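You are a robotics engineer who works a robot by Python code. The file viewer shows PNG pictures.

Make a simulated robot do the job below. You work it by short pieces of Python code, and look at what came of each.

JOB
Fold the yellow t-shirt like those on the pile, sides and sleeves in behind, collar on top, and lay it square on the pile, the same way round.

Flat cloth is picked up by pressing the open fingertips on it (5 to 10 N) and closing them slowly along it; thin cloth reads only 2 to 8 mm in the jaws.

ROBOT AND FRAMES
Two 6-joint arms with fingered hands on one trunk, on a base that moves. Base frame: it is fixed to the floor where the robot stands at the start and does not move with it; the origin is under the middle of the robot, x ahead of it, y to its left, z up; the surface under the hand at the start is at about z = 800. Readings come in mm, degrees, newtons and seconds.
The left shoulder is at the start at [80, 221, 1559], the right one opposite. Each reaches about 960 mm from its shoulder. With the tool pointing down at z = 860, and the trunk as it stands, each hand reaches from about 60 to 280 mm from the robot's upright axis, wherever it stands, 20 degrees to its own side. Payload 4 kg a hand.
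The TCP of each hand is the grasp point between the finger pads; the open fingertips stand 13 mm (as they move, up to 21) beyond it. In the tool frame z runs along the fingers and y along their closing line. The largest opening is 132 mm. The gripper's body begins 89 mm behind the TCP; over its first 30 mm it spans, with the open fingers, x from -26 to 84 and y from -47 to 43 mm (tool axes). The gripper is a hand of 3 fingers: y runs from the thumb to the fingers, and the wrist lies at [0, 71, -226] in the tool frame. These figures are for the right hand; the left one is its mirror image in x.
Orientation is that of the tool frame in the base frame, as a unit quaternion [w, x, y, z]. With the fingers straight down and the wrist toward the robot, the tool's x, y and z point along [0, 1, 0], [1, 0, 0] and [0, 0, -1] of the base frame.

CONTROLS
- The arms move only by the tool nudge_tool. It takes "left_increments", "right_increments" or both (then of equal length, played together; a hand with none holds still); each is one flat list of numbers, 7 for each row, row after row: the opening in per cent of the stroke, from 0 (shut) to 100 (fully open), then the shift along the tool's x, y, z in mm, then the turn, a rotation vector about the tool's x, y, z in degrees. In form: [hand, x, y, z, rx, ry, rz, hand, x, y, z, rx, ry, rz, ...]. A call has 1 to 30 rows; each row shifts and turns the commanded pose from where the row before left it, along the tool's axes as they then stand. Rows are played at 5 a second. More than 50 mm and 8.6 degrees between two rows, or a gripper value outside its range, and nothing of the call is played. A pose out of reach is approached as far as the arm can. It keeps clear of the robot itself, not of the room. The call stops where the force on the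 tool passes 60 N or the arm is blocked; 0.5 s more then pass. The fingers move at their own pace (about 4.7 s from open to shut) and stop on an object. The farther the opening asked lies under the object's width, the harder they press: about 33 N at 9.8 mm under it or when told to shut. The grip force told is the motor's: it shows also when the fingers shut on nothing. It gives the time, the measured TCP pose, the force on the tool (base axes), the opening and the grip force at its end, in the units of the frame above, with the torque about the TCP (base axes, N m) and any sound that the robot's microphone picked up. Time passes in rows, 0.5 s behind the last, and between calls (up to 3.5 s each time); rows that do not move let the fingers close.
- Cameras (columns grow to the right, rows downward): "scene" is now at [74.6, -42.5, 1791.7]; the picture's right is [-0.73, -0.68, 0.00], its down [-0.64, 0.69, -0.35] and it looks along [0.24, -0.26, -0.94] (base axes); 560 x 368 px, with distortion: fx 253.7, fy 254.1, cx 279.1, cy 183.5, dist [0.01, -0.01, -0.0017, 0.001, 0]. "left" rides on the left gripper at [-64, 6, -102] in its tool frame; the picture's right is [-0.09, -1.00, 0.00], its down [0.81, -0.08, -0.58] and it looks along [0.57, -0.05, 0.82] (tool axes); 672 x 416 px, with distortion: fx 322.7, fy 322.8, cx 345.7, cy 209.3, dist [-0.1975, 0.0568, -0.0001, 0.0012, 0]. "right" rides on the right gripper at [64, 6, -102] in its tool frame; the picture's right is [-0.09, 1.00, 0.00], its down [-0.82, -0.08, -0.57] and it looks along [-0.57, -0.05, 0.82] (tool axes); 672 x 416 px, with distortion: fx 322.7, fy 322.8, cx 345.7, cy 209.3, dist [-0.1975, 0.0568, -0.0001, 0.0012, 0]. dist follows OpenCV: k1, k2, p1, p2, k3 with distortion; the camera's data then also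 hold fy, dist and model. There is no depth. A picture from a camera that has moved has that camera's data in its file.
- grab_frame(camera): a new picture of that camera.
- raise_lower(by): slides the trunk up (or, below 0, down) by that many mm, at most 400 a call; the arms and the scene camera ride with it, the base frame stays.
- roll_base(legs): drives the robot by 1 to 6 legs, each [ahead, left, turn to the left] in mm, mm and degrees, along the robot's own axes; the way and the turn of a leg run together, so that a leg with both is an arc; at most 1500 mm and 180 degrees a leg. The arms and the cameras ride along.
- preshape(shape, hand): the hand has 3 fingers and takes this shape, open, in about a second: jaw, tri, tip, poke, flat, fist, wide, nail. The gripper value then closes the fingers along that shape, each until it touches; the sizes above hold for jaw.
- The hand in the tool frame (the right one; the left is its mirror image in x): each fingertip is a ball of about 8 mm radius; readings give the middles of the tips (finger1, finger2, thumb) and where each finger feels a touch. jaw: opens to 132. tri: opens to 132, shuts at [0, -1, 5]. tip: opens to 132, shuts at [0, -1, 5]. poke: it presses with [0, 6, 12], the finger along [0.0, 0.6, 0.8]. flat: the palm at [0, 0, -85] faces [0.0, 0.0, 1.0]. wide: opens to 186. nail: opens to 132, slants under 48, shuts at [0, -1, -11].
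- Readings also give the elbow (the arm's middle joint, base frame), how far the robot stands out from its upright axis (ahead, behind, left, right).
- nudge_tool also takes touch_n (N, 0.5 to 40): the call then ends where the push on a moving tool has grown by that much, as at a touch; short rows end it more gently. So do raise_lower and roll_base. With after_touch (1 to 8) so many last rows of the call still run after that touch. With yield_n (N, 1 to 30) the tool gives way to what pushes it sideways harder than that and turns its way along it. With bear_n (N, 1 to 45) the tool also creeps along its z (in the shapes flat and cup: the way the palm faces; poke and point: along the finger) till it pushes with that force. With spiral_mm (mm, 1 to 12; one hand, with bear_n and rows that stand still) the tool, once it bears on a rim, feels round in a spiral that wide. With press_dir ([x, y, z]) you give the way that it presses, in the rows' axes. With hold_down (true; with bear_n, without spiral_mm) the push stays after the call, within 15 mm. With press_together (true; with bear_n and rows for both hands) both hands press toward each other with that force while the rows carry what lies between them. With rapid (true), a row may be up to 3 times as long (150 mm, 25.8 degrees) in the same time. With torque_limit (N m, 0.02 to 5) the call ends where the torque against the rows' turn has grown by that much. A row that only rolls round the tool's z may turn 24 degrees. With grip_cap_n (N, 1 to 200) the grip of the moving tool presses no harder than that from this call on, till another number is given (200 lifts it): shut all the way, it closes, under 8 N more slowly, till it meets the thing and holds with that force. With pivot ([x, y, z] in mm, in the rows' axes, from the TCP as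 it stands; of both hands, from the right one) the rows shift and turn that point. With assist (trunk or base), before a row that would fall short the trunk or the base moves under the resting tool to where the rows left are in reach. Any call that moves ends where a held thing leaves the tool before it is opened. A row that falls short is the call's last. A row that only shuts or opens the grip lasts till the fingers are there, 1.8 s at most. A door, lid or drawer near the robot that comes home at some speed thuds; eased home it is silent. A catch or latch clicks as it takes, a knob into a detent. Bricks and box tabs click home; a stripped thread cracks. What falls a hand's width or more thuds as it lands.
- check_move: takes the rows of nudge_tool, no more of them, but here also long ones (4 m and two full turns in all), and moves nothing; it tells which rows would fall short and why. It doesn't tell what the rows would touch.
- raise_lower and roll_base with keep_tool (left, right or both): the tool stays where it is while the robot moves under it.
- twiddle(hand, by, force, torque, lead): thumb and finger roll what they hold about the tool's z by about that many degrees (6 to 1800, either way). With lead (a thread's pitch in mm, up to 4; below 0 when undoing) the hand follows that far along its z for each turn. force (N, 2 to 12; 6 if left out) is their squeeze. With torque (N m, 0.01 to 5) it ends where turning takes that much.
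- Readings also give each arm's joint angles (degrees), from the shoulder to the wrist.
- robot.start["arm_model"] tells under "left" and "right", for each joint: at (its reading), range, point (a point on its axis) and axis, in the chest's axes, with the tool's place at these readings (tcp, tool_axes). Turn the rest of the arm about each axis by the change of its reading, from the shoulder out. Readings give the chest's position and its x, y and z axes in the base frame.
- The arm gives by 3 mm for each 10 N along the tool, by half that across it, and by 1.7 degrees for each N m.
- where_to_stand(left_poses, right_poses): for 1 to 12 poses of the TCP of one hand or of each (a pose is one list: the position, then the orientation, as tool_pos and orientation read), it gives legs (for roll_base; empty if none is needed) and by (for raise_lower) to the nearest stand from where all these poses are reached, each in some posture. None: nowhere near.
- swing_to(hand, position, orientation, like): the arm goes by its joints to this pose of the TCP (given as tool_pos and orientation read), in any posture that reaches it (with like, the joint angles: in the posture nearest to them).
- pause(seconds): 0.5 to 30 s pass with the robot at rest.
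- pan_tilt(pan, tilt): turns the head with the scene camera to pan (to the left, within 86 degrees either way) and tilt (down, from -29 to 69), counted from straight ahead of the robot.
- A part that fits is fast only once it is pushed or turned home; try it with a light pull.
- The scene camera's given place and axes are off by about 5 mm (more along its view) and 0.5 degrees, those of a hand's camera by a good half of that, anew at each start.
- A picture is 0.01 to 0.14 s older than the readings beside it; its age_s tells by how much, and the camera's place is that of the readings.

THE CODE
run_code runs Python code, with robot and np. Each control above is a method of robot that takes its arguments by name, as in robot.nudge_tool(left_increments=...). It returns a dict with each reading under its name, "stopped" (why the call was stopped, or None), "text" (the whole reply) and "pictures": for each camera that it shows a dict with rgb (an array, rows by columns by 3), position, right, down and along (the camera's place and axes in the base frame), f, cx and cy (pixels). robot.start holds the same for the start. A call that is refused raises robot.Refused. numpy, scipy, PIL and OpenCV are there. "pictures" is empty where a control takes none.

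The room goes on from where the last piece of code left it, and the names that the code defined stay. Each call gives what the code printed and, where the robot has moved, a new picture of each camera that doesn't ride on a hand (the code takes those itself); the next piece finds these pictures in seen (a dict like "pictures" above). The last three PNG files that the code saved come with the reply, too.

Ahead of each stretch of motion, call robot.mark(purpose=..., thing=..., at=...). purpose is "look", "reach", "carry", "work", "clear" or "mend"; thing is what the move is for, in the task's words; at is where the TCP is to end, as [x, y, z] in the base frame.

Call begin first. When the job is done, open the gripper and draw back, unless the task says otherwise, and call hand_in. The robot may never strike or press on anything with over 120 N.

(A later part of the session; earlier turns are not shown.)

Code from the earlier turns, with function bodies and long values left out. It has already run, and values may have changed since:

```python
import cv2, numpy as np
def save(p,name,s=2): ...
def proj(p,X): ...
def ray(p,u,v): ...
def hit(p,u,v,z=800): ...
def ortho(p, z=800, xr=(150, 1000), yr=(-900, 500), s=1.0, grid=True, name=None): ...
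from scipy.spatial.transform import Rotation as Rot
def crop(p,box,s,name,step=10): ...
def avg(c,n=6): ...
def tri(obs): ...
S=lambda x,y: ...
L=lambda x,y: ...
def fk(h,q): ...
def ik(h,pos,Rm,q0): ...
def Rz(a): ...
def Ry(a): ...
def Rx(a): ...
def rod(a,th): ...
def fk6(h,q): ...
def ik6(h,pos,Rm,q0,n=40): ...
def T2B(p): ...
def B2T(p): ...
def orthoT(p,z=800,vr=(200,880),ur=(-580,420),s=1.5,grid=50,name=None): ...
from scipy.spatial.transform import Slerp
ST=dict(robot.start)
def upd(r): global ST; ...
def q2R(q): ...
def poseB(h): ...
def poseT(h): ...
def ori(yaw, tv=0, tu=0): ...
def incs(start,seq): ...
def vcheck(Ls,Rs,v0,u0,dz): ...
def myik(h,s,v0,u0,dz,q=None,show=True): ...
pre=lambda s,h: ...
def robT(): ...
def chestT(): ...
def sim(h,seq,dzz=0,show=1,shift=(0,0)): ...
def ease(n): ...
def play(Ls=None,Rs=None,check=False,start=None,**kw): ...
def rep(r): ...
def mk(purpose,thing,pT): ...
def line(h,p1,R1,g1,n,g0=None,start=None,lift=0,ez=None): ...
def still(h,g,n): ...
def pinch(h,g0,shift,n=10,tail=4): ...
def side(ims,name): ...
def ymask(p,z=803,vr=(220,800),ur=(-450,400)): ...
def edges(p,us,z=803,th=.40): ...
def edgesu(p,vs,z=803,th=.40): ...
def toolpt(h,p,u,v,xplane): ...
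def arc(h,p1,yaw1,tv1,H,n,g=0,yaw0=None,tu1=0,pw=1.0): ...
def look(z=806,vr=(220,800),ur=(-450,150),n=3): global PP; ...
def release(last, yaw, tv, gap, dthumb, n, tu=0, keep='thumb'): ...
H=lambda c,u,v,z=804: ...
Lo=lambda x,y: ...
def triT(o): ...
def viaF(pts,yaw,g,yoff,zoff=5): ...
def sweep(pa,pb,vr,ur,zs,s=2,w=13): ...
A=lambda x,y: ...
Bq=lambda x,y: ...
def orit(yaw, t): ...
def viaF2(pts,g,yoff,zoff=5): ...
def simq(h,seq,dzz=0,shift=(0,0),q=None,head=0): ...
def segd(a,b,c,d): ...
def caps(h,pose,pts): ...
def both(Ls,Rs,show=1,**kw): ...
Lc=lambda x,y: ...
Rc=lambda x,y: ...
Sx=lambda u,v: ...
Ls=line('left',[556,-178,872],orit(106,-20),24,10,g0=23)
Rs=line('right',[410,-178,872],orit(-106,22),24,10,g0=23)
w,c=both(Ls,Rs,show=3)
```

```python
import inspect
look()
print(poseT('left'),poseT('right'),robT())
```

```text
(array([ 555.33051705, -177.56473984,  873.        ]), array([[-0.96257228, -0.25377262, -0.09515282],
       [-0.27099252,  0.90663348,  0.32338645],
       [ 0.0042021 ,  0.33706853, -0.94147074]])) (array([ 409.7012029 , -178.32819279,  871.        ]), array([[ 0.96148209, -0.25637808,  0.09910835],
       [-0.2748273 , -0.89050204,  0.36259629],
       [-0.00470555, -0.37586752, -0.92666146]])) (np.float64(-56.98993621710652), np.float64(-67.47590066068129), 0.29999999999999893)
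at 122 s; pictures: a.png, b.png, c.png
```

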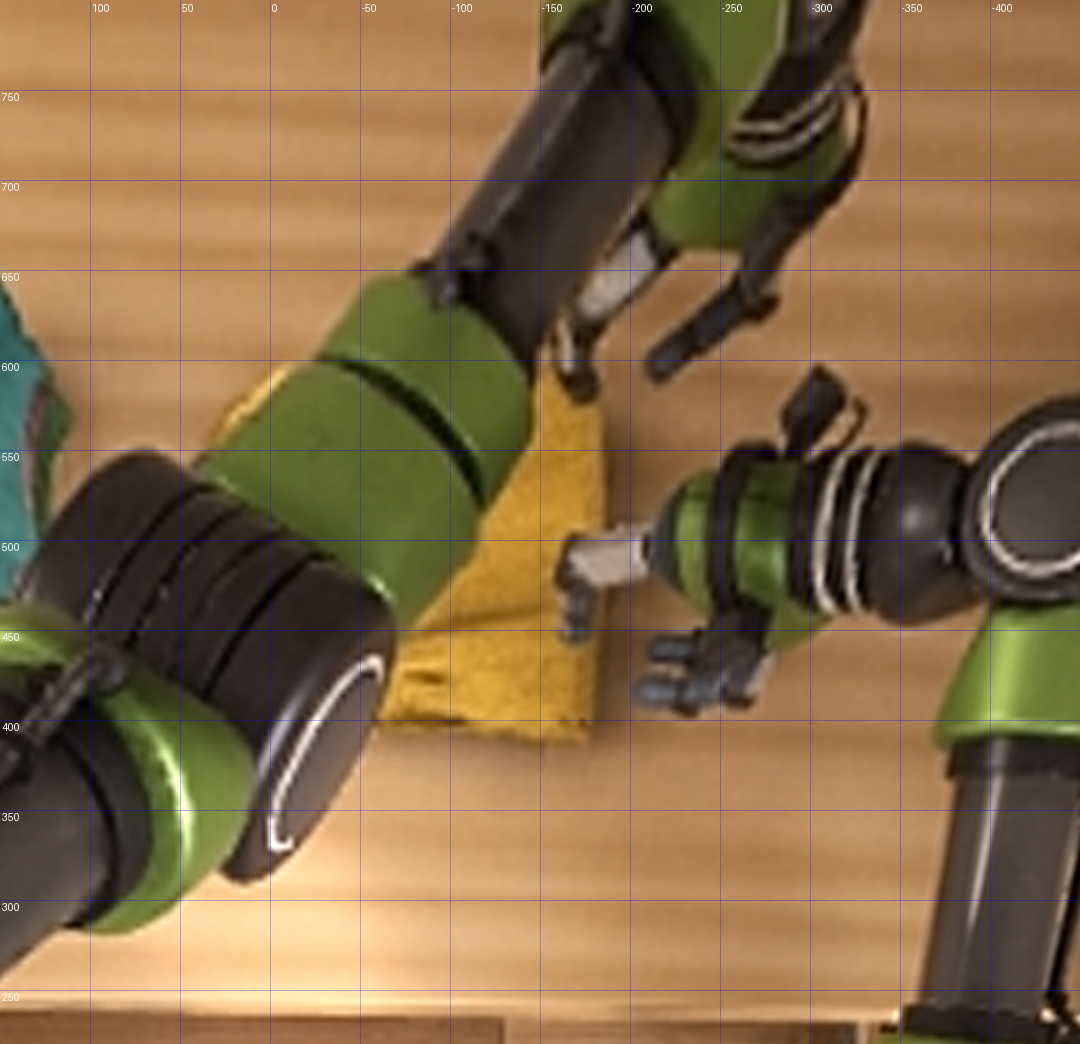

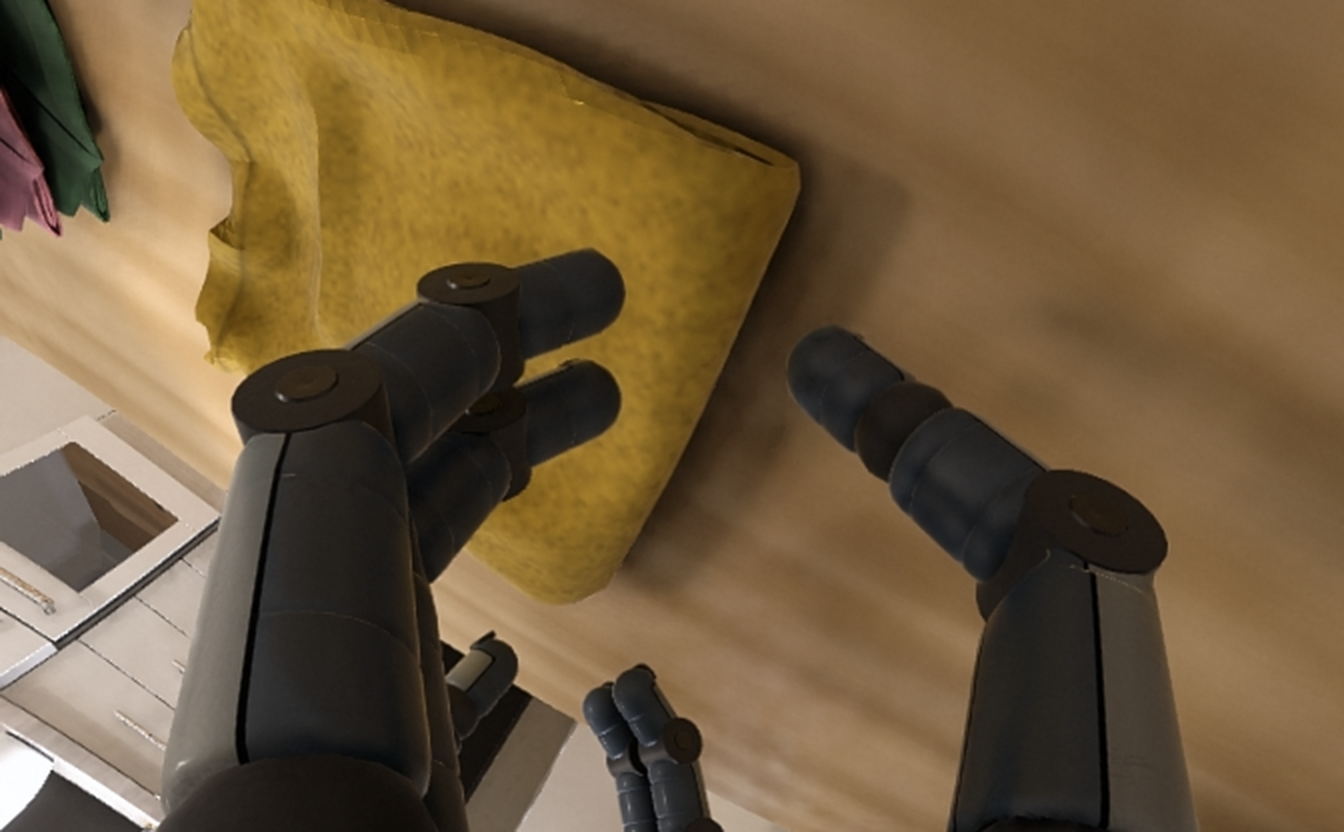

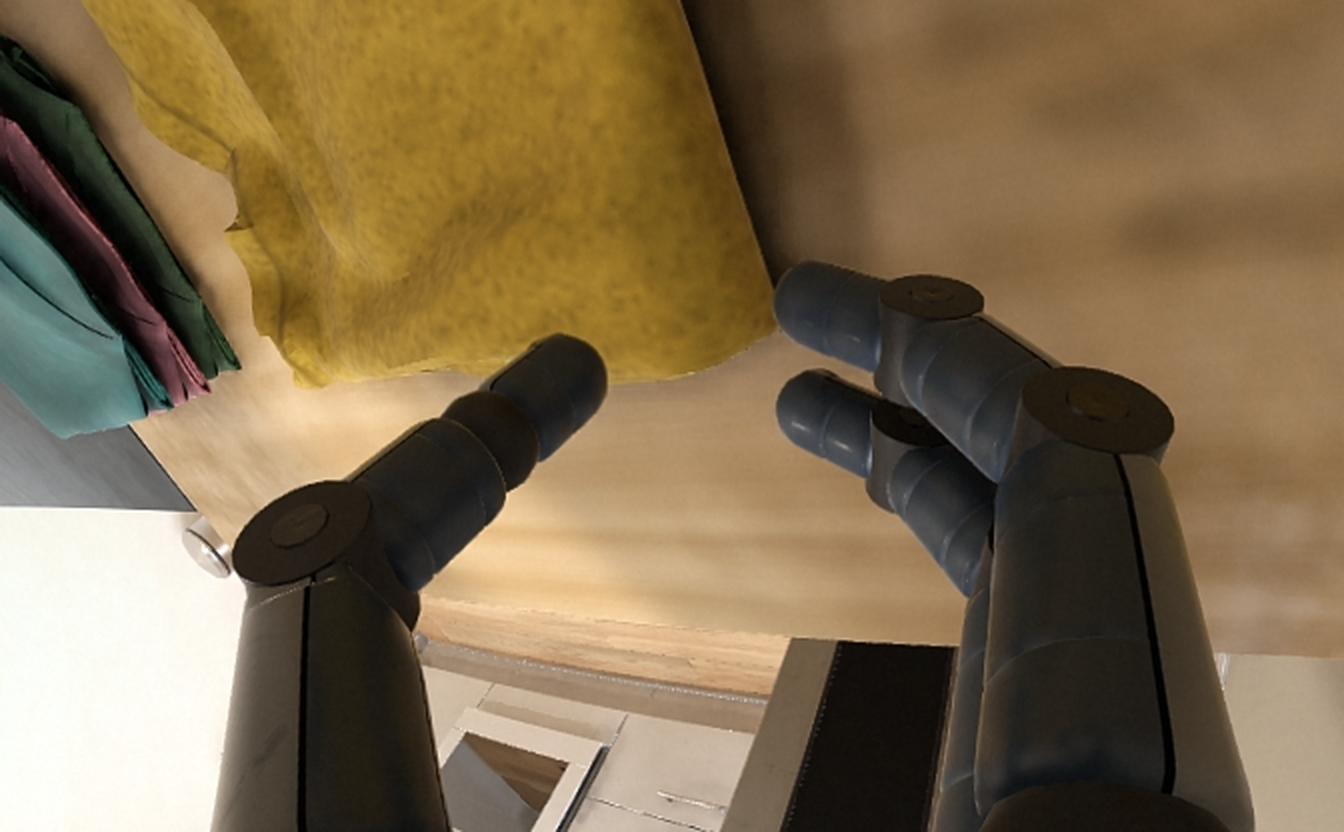

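```python
for z in (808,814,820,826):
    print(z,[tuple(H('left',*p,z)[:2]) for p in [(800,175),(760,280),(705,400),(660,490),(612,580)]])
    print(z,[tuple(H('right',*p,z)[:2]) for p in [(682,2),(720,130),(750,220),(778,325)]])
print(B2T(PP['left']['position']),B2T(PP['right']['position']))
for h in ('left','right'):
    p,R=poseT(h); print(h,[ (p+R@np.array(t)).round(1) for t in np.array(ST[h+'_fingertips']).reshape(-1,3)] if not isinstance(ST[h+'_fingertips'],(str,dict)) else ST[h+'_fingertips'])
print({k:v for k,v in ST.items() if k not in('pictures','text')})
```

```text
808 [(np.float64(581.2), np.float64(-172.9)), (np.float64(550.6), np.float64(-175.3)), (np.float64(506.3), np.float64(-176.1)), (np.float64(462.3), np.float64(-175.7)), (np.float64(402.1), np.float64(-174.0))]
808 [(np.float64(476.2), np.float64(-174.8)), (np.float64(444.9), np.float64(-173.0)), (np.float64(420.8), np.float64(-172.9)), (np.float64(390.1), np.float64(-171.0))]
814 [(np.float64(582.8), np.float64(-173.5)), (np.float64(553.4), np.float64(-175.8)), (np.float64(510.6), np.float64(-176.5)), (np.float64(468.3), np.float64(-176.1)), (np.float64(410.3), np.float64(-174.5))]
814 [(np.float64(475.5), np.float64(-177.2)), (np.float64(445.4), np.float64(-175.5)), (np.float64(422.3), np.float64(-175.4)), (np.float64(392.8), np.float64(-173.6))]
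820 [(np.float64(584.4), np.float64(-174.0)), (np.float64(556.1), np.float64(-176.2)), (np.float64(515.0), np.float64(-177.0)), (np.float64(474.3), np.float64(-176.6)), (np.float64(418.5), np.float64(-175.0))]
820 [(np.float64(474.8), np.float64(-179.7)), (np.float64(445.9), np.float64(-178.0)), (np.float64(423.7), np.float64(-177.9)), (np.float64(395.4), np.float64(-176.2))]
826 [(np.float64(585.9), np.float64(-174.5)), (np.float64(558.8), np.float64(-176.7)), (np.float64(519.3), np.float64(-177.4)), (np.float64(480.3), np.float64(-177.0)), (np.float64(426.7), np.float64(-175.5))]
826 [(np.float64(474.1), np.float64(-182.1)), (np.float64(446.4), np.float64(-180.5)), (np.float64(425.1), np.float64(-180.4)), (np.float64(398.0), np.float64(-178.8))]
[ 624.11759534 -187.5915968   970.6       ] [ 458.08531504 -237.88008354  963.5       ]
left [array([ 560.4, -150.9,  875.7]), array([ 537.4, -159. ,  876.1]), array([ 560.9, -199. ,  860.7])]
right [array([ 415.4, -200.8,  857.8]), array([ 392.3, -194.8,  857.1]), array([ 416. , -154.3,  876. ])]
{'stopped': None, 'time_s': 121.9, 'left_tool_pos': [489.9, -316.1, 873.0], 'left_orientation': [-0.003, -0.005, 0.985, 0.171], 'left_wrist_force': [1.1, 1.1, -0.3], 'left_ft_torque': [-0.15, 0.19, 0.03], 'left_finger_gap': 30.2, 'left_finger_force': 0.0, 'left_shape': 'jaw', 'left_fingertips': [[-12.1, 23.8, 5.6], [12.2, 22.4, 4.8], [0.4, -25.0, 4.1]], 'left_joint angles': [-32.3, 43.4, 0.0, 48.3, 13.9, -76.8, 136.5], 'left_elbow': [256.0, -72.0, 1139.0], 'right_tool_pos': [349.1, -278.9, 871.0], 'right_orientation': [-0.185, 0.945, -0.263, 0.049], 'right_wrist_force': [-0.5, -0.7, 0.5], 'right_ft_torque': [0.04, -0.05, -0.01], 'right_finger_gap': 31.0, 'right_finger_force': 0.1, 'right_shape': 'jaw', 'right_fingertips': [[11.7, 23.5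, 4.7], [-12.1, 24.4, 5.2], [-0.6, -24.9, 4.7]], 'right_joint angles': [5.1, -5.5, 0.0, 109.7, 60.3, -87.3, 107.7], 'right_elbow': [-50.0, -289.0, 1008.0], 'trunk travel left (down, up)': [-637.0, 203.0], 'robot x, y, heading': [-72.6, -50.3, -14.8], 'stands out': [710.0, 290.0, 320.0, 310.0], 'chest position': [-68.9, -56.8, 1384.7], 'chest axes': [[0.9658, -0.2593, -0.0025], [0.2593, 0.9658, 0.0009], [0.0022, -0.0015, 1.0]], 'head pan, tilt': [-0.1, 60.1], 'arm_model': {'left': {'at': [-26.65, 44.1, 0.0, 35.07, 18.43, -114.74, 28.95], 'range': [[-107.0, 107.0], [-66.0, 124.0], [0.0, 0.0], [2.0, 147.0], [-164.0, 164.0], [-115.0, 115.0], [-172.0, 172.0]], 'point': [[74.2, 222.2, 103.8], [74.5, 222.1, 0.2], [144.8, 186.9, -80.3], [333.0, 92.6, -241.7], [422.9, 47.5, -299.2], [627.2, -55.0, -342.1], [582.5, -55.0, -396.0]], 'axis': [[-0.0035, 0.0008, 1.0], [-0.4486, -0.8937, -0.0009], [0.0, 0.0, 0.0], [-0.4486, -0.8937, -0.0009], [-0.8785, 0.4408, 0.1845], [-0.3736, -0.8743, 0.3098], [0.6381, 0.0002, 0.7699]], 'slides': [False, False, False, False, False, False, False], 'tcp': [557.8, -55.1, -568.1], 'tool_axes': [[0.0011, 1.0, -0.0011], [1.0, -0.001, 0.0061], [0.0061, -0.0011, -1.0]]}, 'right': {'at': [-0.05, 38.86, 0.0, 37.03, 0.02, -115.8, 0.03], 'range': [[-107.0, 107.0], [-66.0, 124.0], [0.0, 0.0], [2.0, 147.0], [-164.0, 164.0], [-115.0, 115.0], [-172.0, 172.0]], 'point': [[74.2, -219.5, 104.2], [74.5, -219.6, 0.6], [145.4, -219.6, -86.8], [340.3, -219.6, -266.7], [437.4, -219.5, -329.8], [663.2, -219.4, -385.7], [618.4, -219.4, -439.6]], 'axis': [[0.0035, -0.0008, -1.0], [0.0009, -1.0, 0.0008], [0.0, 0.0, 0.0], [0.0009, -1.0, 0.0008], [0.9707, 0.0007, -0.2403], [0.0008, -1.0, 0.0005], [-0.6388, -0.0009, -0.7693]], 'slides': [False, False, False, False, False, False,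 False], 'tcp': [593.6, -219.6, -611.7], 'tool_axes': [[-0.0004, 1.0, -0.0008], [1.0, 0.0004, 0.0051], [0.0051, -0.0008, -1.0]]}}, "left joints allow a turn about the tool's z of": [30.0, -30.0], "right joints allow a turn about the tool's z of": [60.0, -40.0], 'left_mean force': [-1.41, 1.25, 6.25], 'right_mean force': [0.87, 0.83, 5.93], 'left hand out of reach, approached as far as the arm can': 'row 14 (row 14: joint 6 at its end (1 is at the shoulder); short by 7.0 mm and 1.0 degrees)', 'stopped in row 6 (left hand)': 'the held thing left the tool; the commanded pose is now the measured one'}
at 122 s; pictures: none, as the robot has not moved
```

```python
def seqw(wps,n):
    # wps: list of (p,R,g); linear interpolation
    out=[]
    for a,b in zip(wps[:-1],wps[1:]):
        sl=Slerp([0,1],Rot.from_matrix([a[1],b[1]]))
        for i in range(1,n+1):
            s=i/n; out.append((np.array(a[0],float)*(1-s)+np.array(b[0],float)*s,sl(s).as_matrix(),a[2]*(1-s)+b[2]*s))
    return out
# lift without trunk
for (uu,zz) in [(-140,900),(-120,950),(-100,1000),(-80,1050),(0,1050)]:
  for tl in (-20,-10,0):
    Ls=seqw([((556,-168,817),orit(106,-20),0),((566,uu,zz),orit(106,tl),0)],4)
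    Rs=seqw([((410,-168,817),orit(-106,22),0),((420,uu,zz),orit(-106,-tl),0)],4)
    import io,contextlib
    with contextlib.redirect_stdout(io.StringIO()): w=both(Ls,Rs,show=0)
    print(uu,zz,tl,np.round(w,1))
save(PP['scene'],'a.png')
```

```text
-140 900 -20 [ 0.1 35.2]
-140 900 -10 [ 0.1 25.6]
-140 900 0 [ 0.1 16.2]
-120 950 -20 [ 0.1 35.2]
-120 950 -10 [ 0.1 25.6]
-120 950 0 [ 0.1 16.2]
-100 1000 -20 [ 0.1 27.8]
-100 1000 -10 [ 0.2 25.6]
-100 1000 0 [ 0.2 16.2]
-80 1050 -20 [0.2 9.2]
-80 1050 -10 [ 0.1 15.8]
-80 1050 0 [ 0.2 16.2]
0 1050 -20 [  0.1 -15.1]
0 1050 -10 [ 0.2 -5.2]
0 1050 0 [0.1 3. ]
at 122 s; pictures: a.png
```

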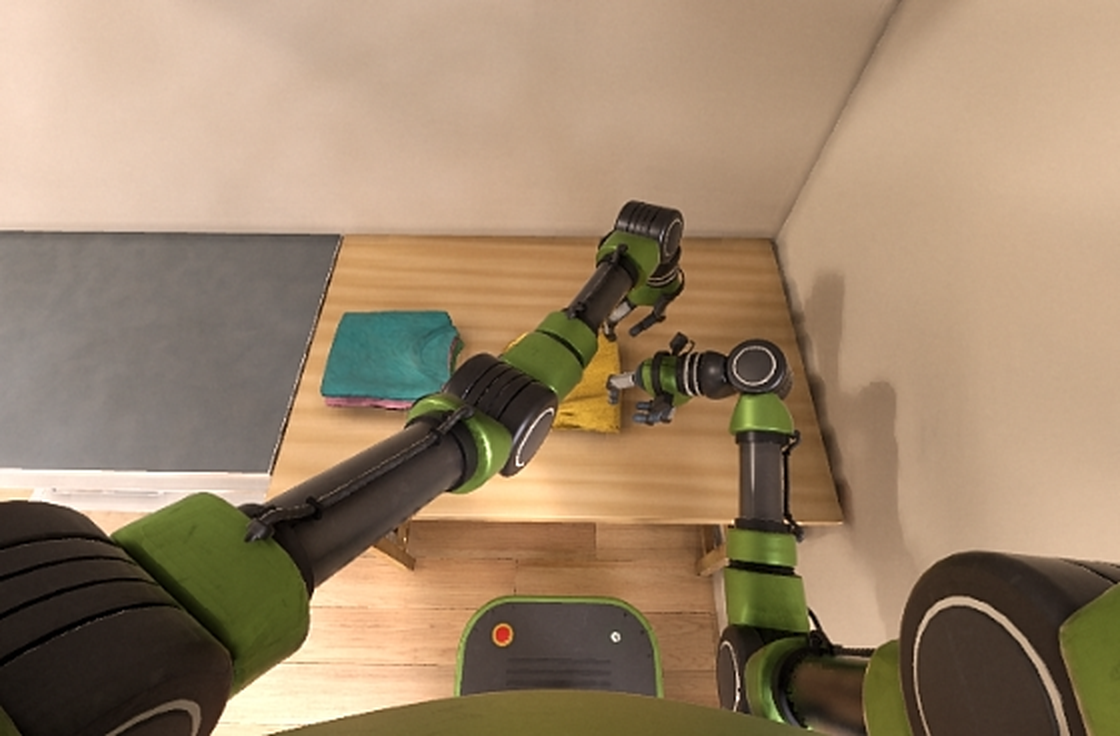

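```python
def quiet(*a,**k):
    with contextlib.redirect_stdout(io.StringIO()): return both(*a,show=0,**k)
def full(du,uh,tl_h,tr_h,tl_e,tr_e,yl=106,yr=-106,dzz=0):
    # in the frame riding with the base: world u minus du after the roll
    Lw=[((556,-168,817),orit(106,-20),0),((582,uh,1050),orit(106,tl_h),0),((582,125-du,1060),orit(106,tl_h),0),((582,330-du,878),orit(yl,tl_e),0)]
    Rw=[((410,-168,817),orit(-106,22),0),((436,uh,1050),orit(-106,tr_h),0),((436,125-du,1060),orit(-106,tr_h),0),((436,330-du,878),orit(yr,-tr_e),0)]
    return seqw(Lw,3),seqw(Rw,3)
for du in (150,200,250,300):
    for (a,b) in ((20,20),(30,30),(30,15),(40,30)):
        Ls,Rs=full(du,min(-100,80-du),-12,12,a,b)
        print(du,a,b,np.round(quiet(Ls,Rs),1))
Ls,Rs=full(220,-130,-12,12,25,25); both(Ls,Rs)
```

```text
150 20 20 [  0.2 -19.7]
150 30 30 [  6.2 -16.2]
150 30 15 [ 0.2 -0.2]
150 40 30 [ 6.2 -0.2]
200 20 20 [ 0.2 -9.4]
200 30 30 [ 0.2 -9.9]
200 30 15 [ 0.2 13.3]
200 40 30 [0.2 3.7]
250 20 20 [0.2 0.8]
250 30 30 [ 0.2 -3.5]
250 30 15 [ 0.2 18.3]
250 40 30 [0.2 3.7]
300 20 20 [0.2 0.8]
300 30 30 [ 0.2 -3.5]
300 30 15 [ 0.2 18.3]
300 40 30 [0.2 3.7]
0 [ 565. -155.  895.] [-30.  42.  55.  16. -80. 135.] 0 | [ -0.  -3. 112.  55. -87. 115.] 0 clear 34 back/cam umin -351
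1 [ 573. -143.  972.] [-27.  42.  67.  18. -91. 136.] 0 | [ -4.   4. 120.  51. -94. 128.] 0 clear 31 back/cam umin -340
2 [ 582. -130. 1050.] [ -25.   46.   74.   21. -100.  138.] 0 | [  -7.   13.  124.   48. -104.  140.] 0 clear 28 back/cam umin -328
3 [ 582. -118. 1053.] [ -24.   45.   75.   22. -101.  138.] 0 | [  -9.   14.  124.   47. -103.  142.] 0 clear 26 fore2/body umin -324
4 [ 582. -107. 1057.] [ -23.   44.   77.   22. -102.  137.] 0 | [ -11.   14.  124.   46. -103.  143.] 0 clear 22 fore2/body umin -319
5 [ 582.  -95. 1060.] [ -22.   44.   78.   22. -103.  137.] 0 | [ -12.   15.  123.   45. -102.  144.] 0 clear 18 fore2/body umin -315
6 [582. -27. 999.] [-11.  32.  87.  35. -97. 129.] 0 | [-27.  18. 111.  28. -98. 145.] 0 clear 16 back/cam umin -277
7 [582.  42. 939.] [  0.  25.  85.  50. -91. 115.] 0 | [-38.  24.  91.  16. -93. 148.] 0 clear 6 back/cam umin -228
8 [582. 110. 878.] [ 12.  23.  72.  65. -89.  97.] 0 | [-46.  38.  59.   7. -83. 152.] 0 clear -5 fore2/neck umin -159
at 122 s; pictures: none, as the robot has not moved
```

```python
mk('reach','yellow t-shirt (fold edge)',(556,-166,822))
Ls=line('left',(556,-166,822.3),orit(106,-20),24,6)
Rs=line('right',(413,-167,823.8),orit(-106,22),24,6)
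# keep the outer digits outside the edge until they are down
print(quiet(Ls,Rs))
r=play(Ls,Rs)
look()
```

```text
(np.float64(0.15343513190451025), np.float64(34.08575418483974))
t 123.5 stopped: None
left [ 555.7 -166.   822.9] F [0.2 0.9 2.2] gap 30.5 grip 0.0 tips [[-12.1, 23.8, 5.6], [12.2, 22.4, 4.8], [0.1, -23.8, 3.9]] q [-31.6, 44.2, 0.0, 38.3, 14.2, -68.1, 133.5]
right [ 412.8 -166.2  824.6] F [-0.1 -0.9  1.1] gap 31.0 grip 0.2 tips [[11.7, 23.5, 4.7], [-12.1, 24.4, 5.2], [-0.6, -24.9, 4.7]] q [3.0, -5.6, 0.0, 102.0, 60.5, -81.7, 101.9]
  > left_touch: [-, -, [1.2, -25.9, 15.7]]
  > left joints allow a turn about the tool's z of: [20.0, -30.0]
  > right joints allow a turn about the tool's z of: [60.0, -50.0]
at 124 s; pictures: scene, a.png, b.png, c.png
```

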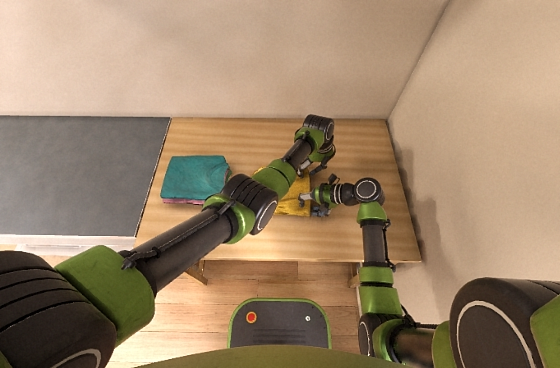

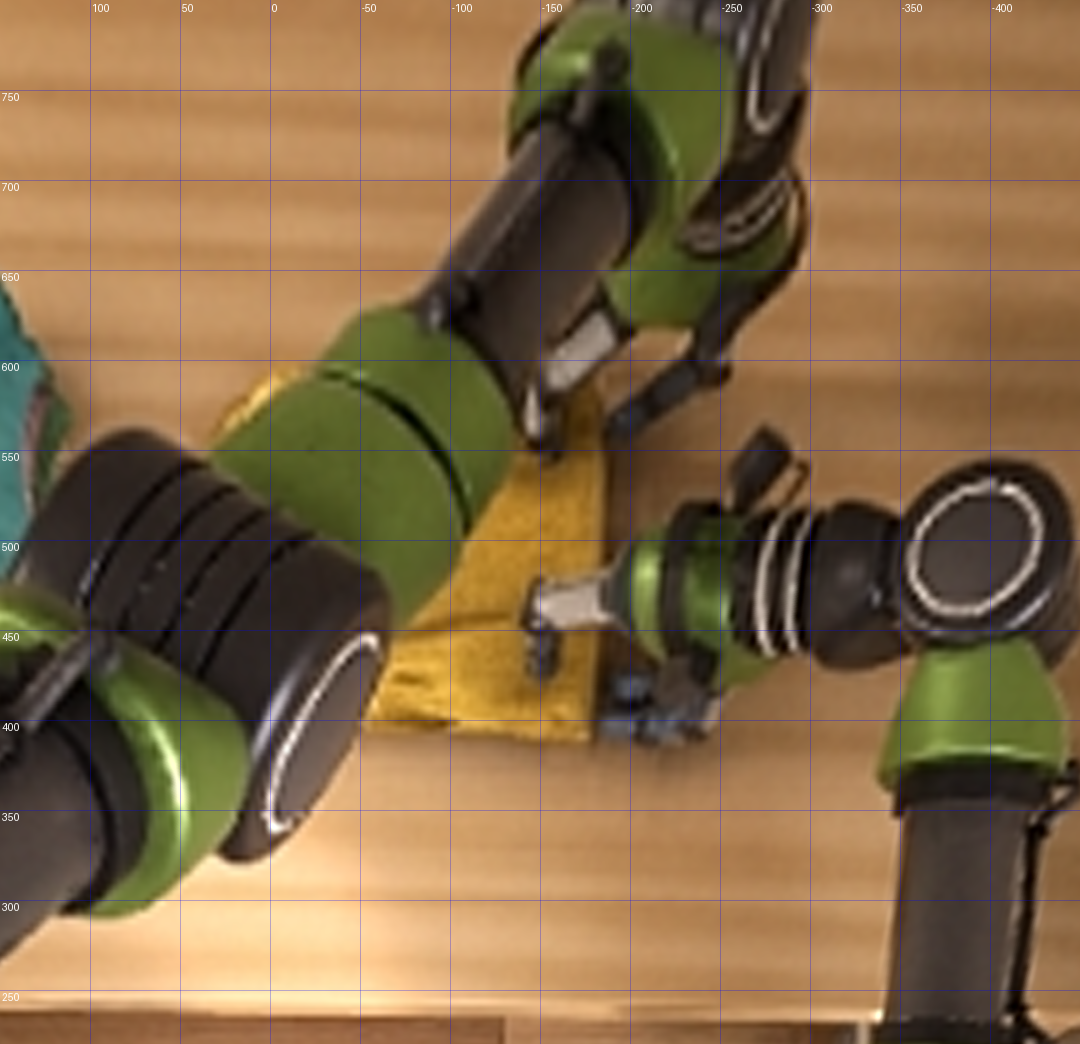

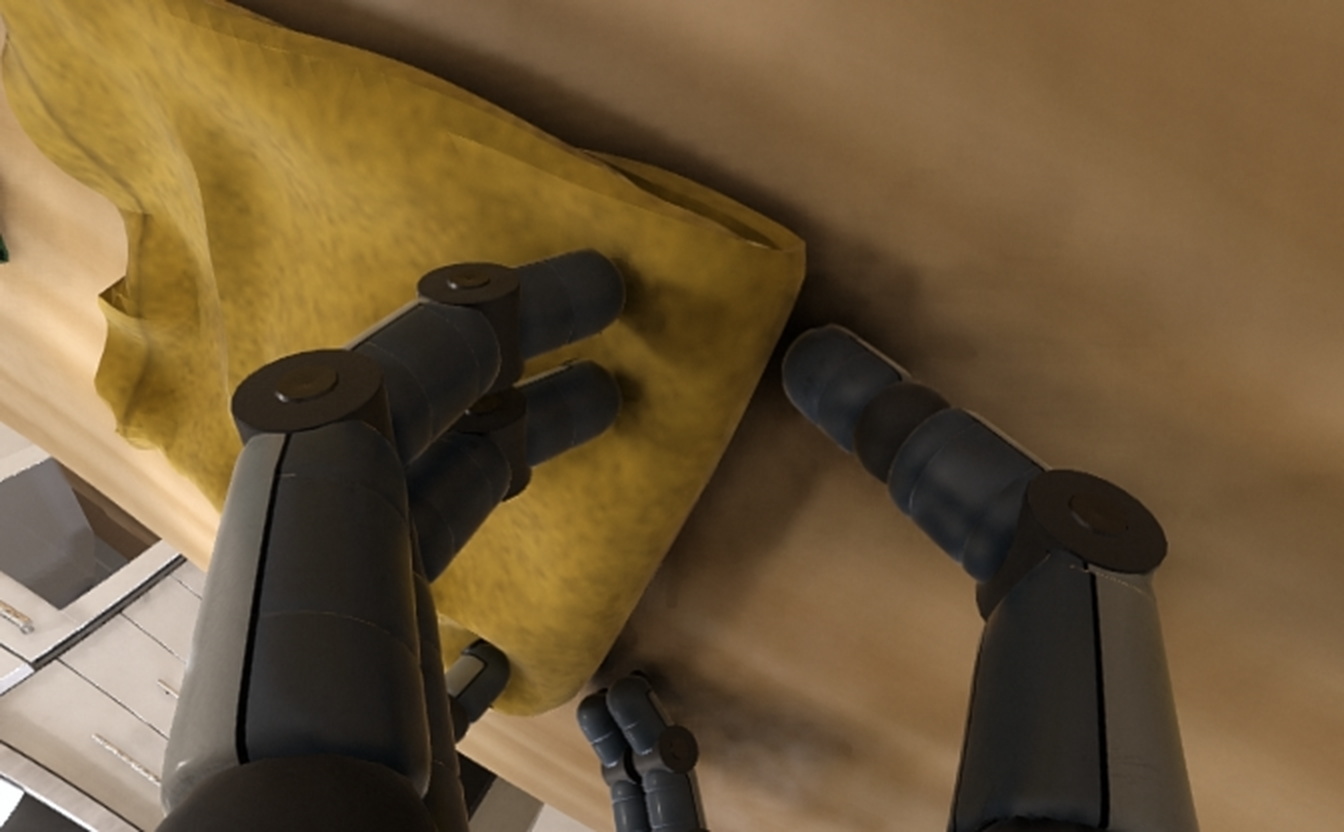

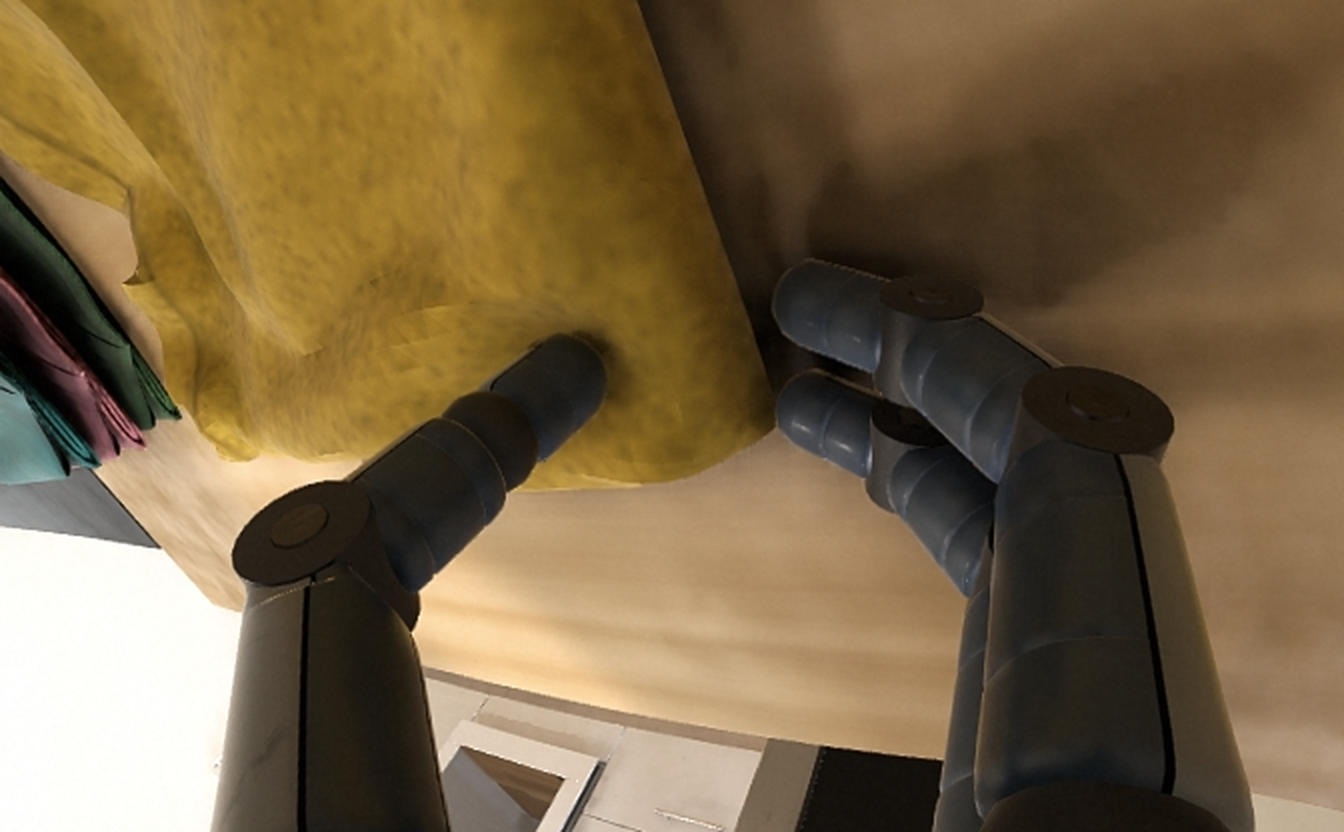

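```python
mk('reach','yellow t-shirt (fold edge)',(556,-164,818))
def closeseq(h,d,n=8,tail=4,g0=24):
    p,R=poseT(h); out=[]
    for i in range(1,n+1):
        s=i/n; out.append((p+np.array(d,float)*min(1,s*1.15),R,g0*(1-s)))
    return out+[out[-1]]*tail
r=play(closeseq('left',(0,2,-4.5)),closeseq('right',(0,2,-5.5)))
look()
```

```text
t 127.7 stopped: None
left [ 556.2 -164.3  818.9] F [-0.8  1.4  4.3] gap 12.0 grip 32.4 tips [[-11.7, 11.4, 3.8], [12.5, 9.7, 2.8], [0.1, -7.6, 1.2]] q [-31.4, 44.8, 0.0, 36.6, 14.3, -67.1, 133.1]
right [ 413.  -164.5  819.3] F [ 0.4 -1.4  2.5] gap 9.8 grip 32.6 tips [[11.8, 8.5, 3.1], [-12.0, 8.9, 2.6], [-0.2, -6.4, 0.6]] q [2.8, -5.5, 0.0, 101.0, 60.6, -81.0, 101.3]
  > left_mean force: [-0.53, 1.5, 4.27]
  > right_mean force: [-0.12, -1.31, 2.45]
  > left joints allow a turn about the tool's z of: [10.0, -30.0]
  > right joints allow a turn about the tool's z of: [60.0, -50.0]
at 128 s; pictures: scene, a.png, b.png, c.png
```

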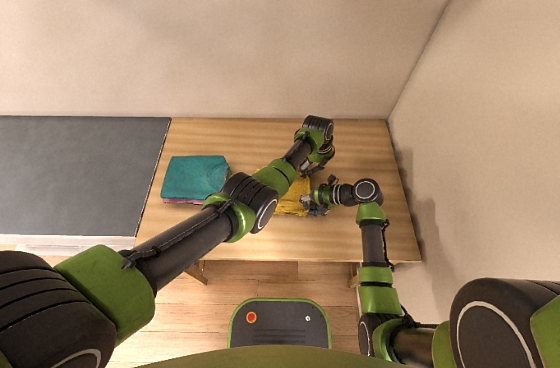

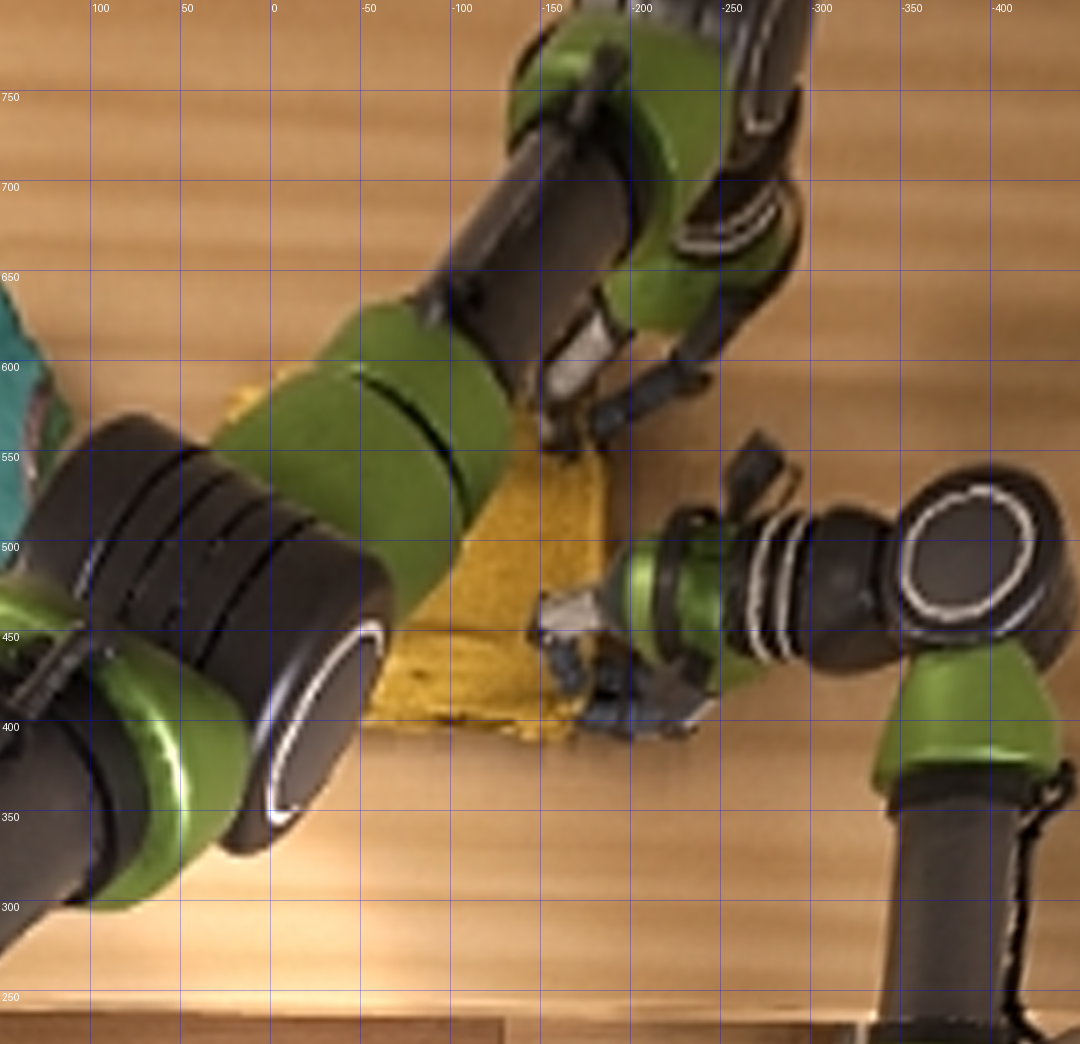

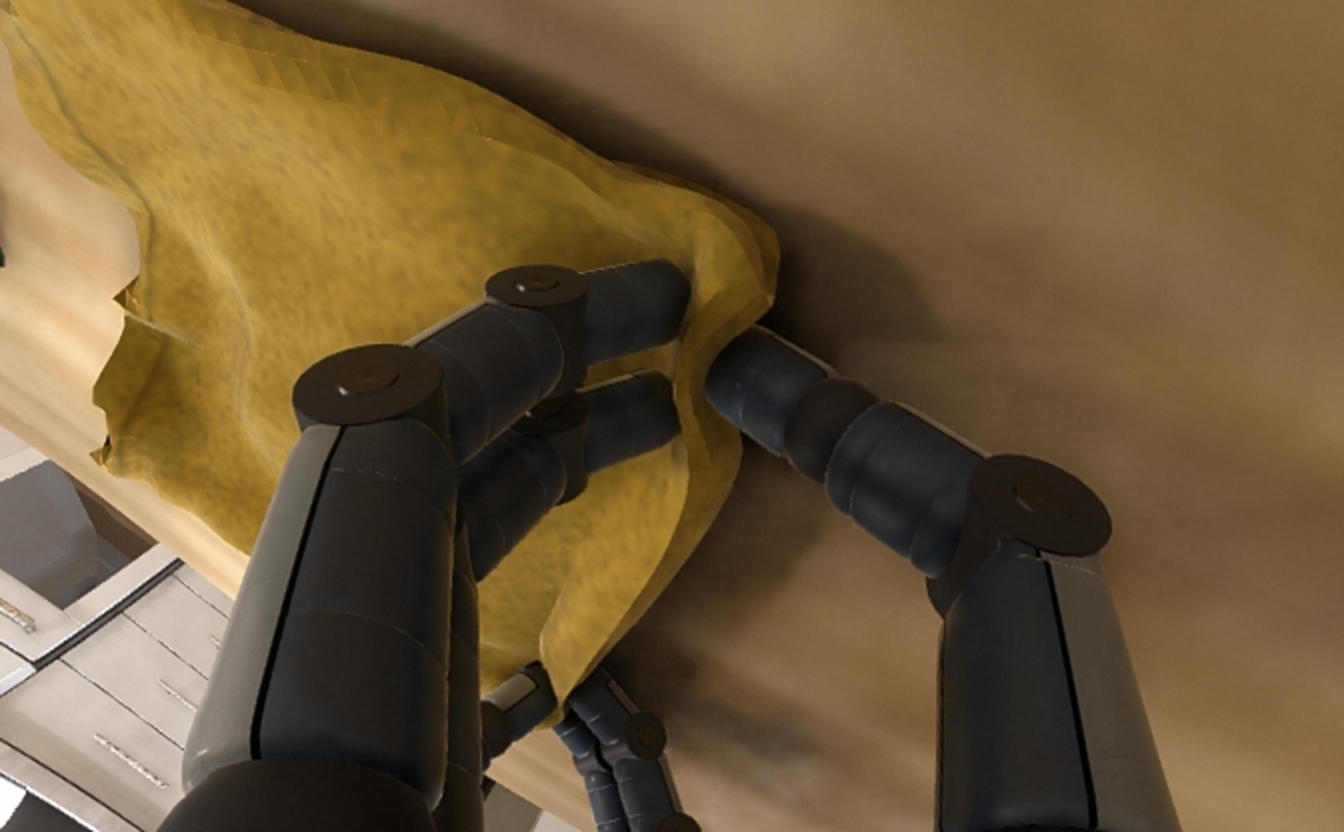

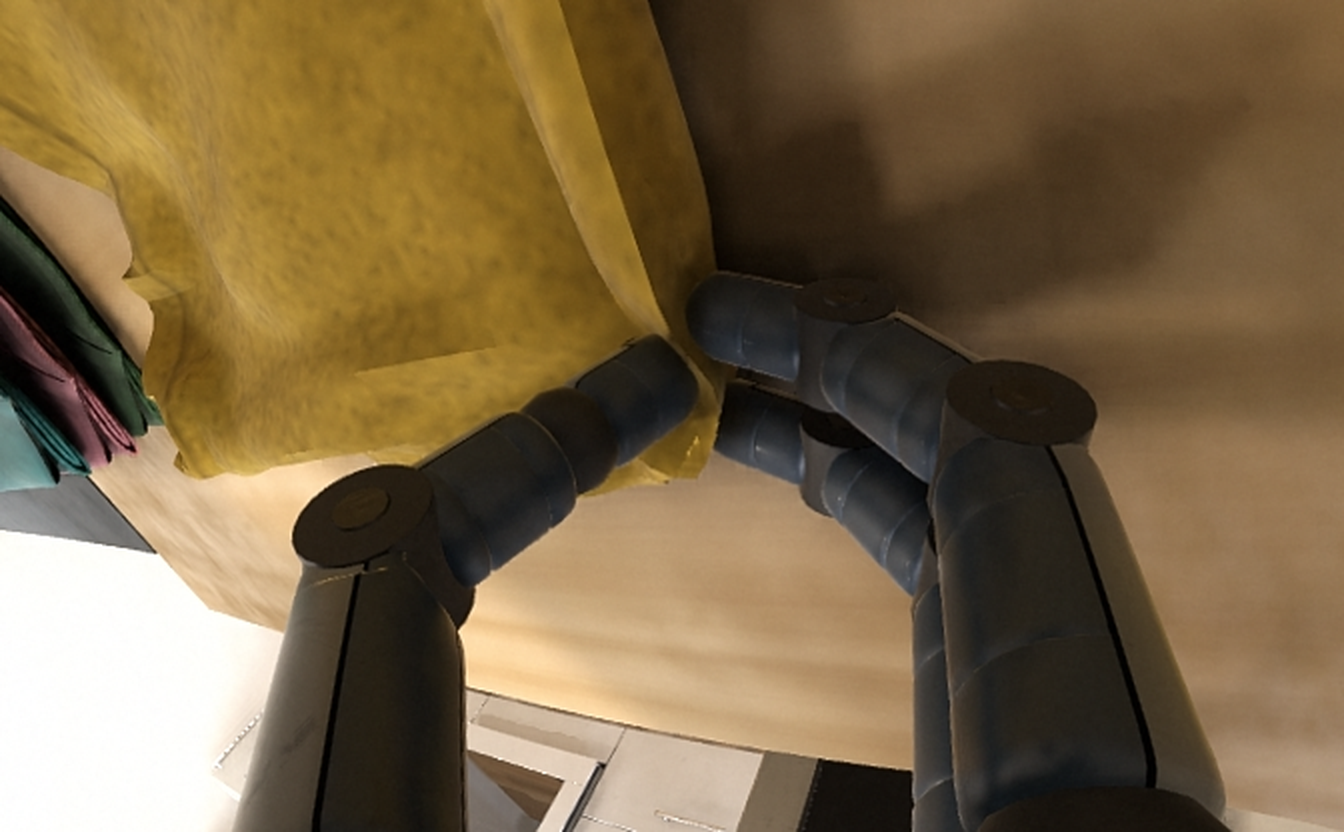

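```python
mk('carry','yellow t-shirt',(582,-135,1065))
pl,Rl=poseT('left'); pr,Rr=poseT('right')
Ls=line('left',pl+[7,12,80],orit(106,-17),0,8)
Rs=line('right',pr+[7,12,80],orit(-106,19),0,8)
print(quiet(Ls,Rs))
r=play(Ls,Rs)
look()
```

```text
(np.float64(0.19743663146479107), np.float64(31.647102310452))
t 129.8 stopped: None
left [ 562.9 -151.4  897. ] F [-0.1  1.1 -0.3] gap 11.8 grip 33.3 tips [[-11.6, 10.0, 3.6], [12.5, 9.7, 2.8], [0.1, -7.6, 1.2]] q [-29.3, 39.7, 0.0, 59.0, 16.0, -82.2, 135.3]
right [ 419.6 -152.3  899.1] F [ 0.3 -0.8 -0.5] gap 9.0 grip 33.3 tips [[11.8, 8.5, 3.1], [-11.2, 8.0, 3.6], [0.0, -5.2, -0.5]] q [-0.8, -3.1, 0.0, 113.2, 55.3, -86.3, 115.5]
  > left joints allow a turn about the tool's z of: [50.0, -30.0]
  > right joints allow a turn about the tool's z of: [50.0, -40.0]
at 131 s; pictures: scene, a.png, b.png, c.png
```

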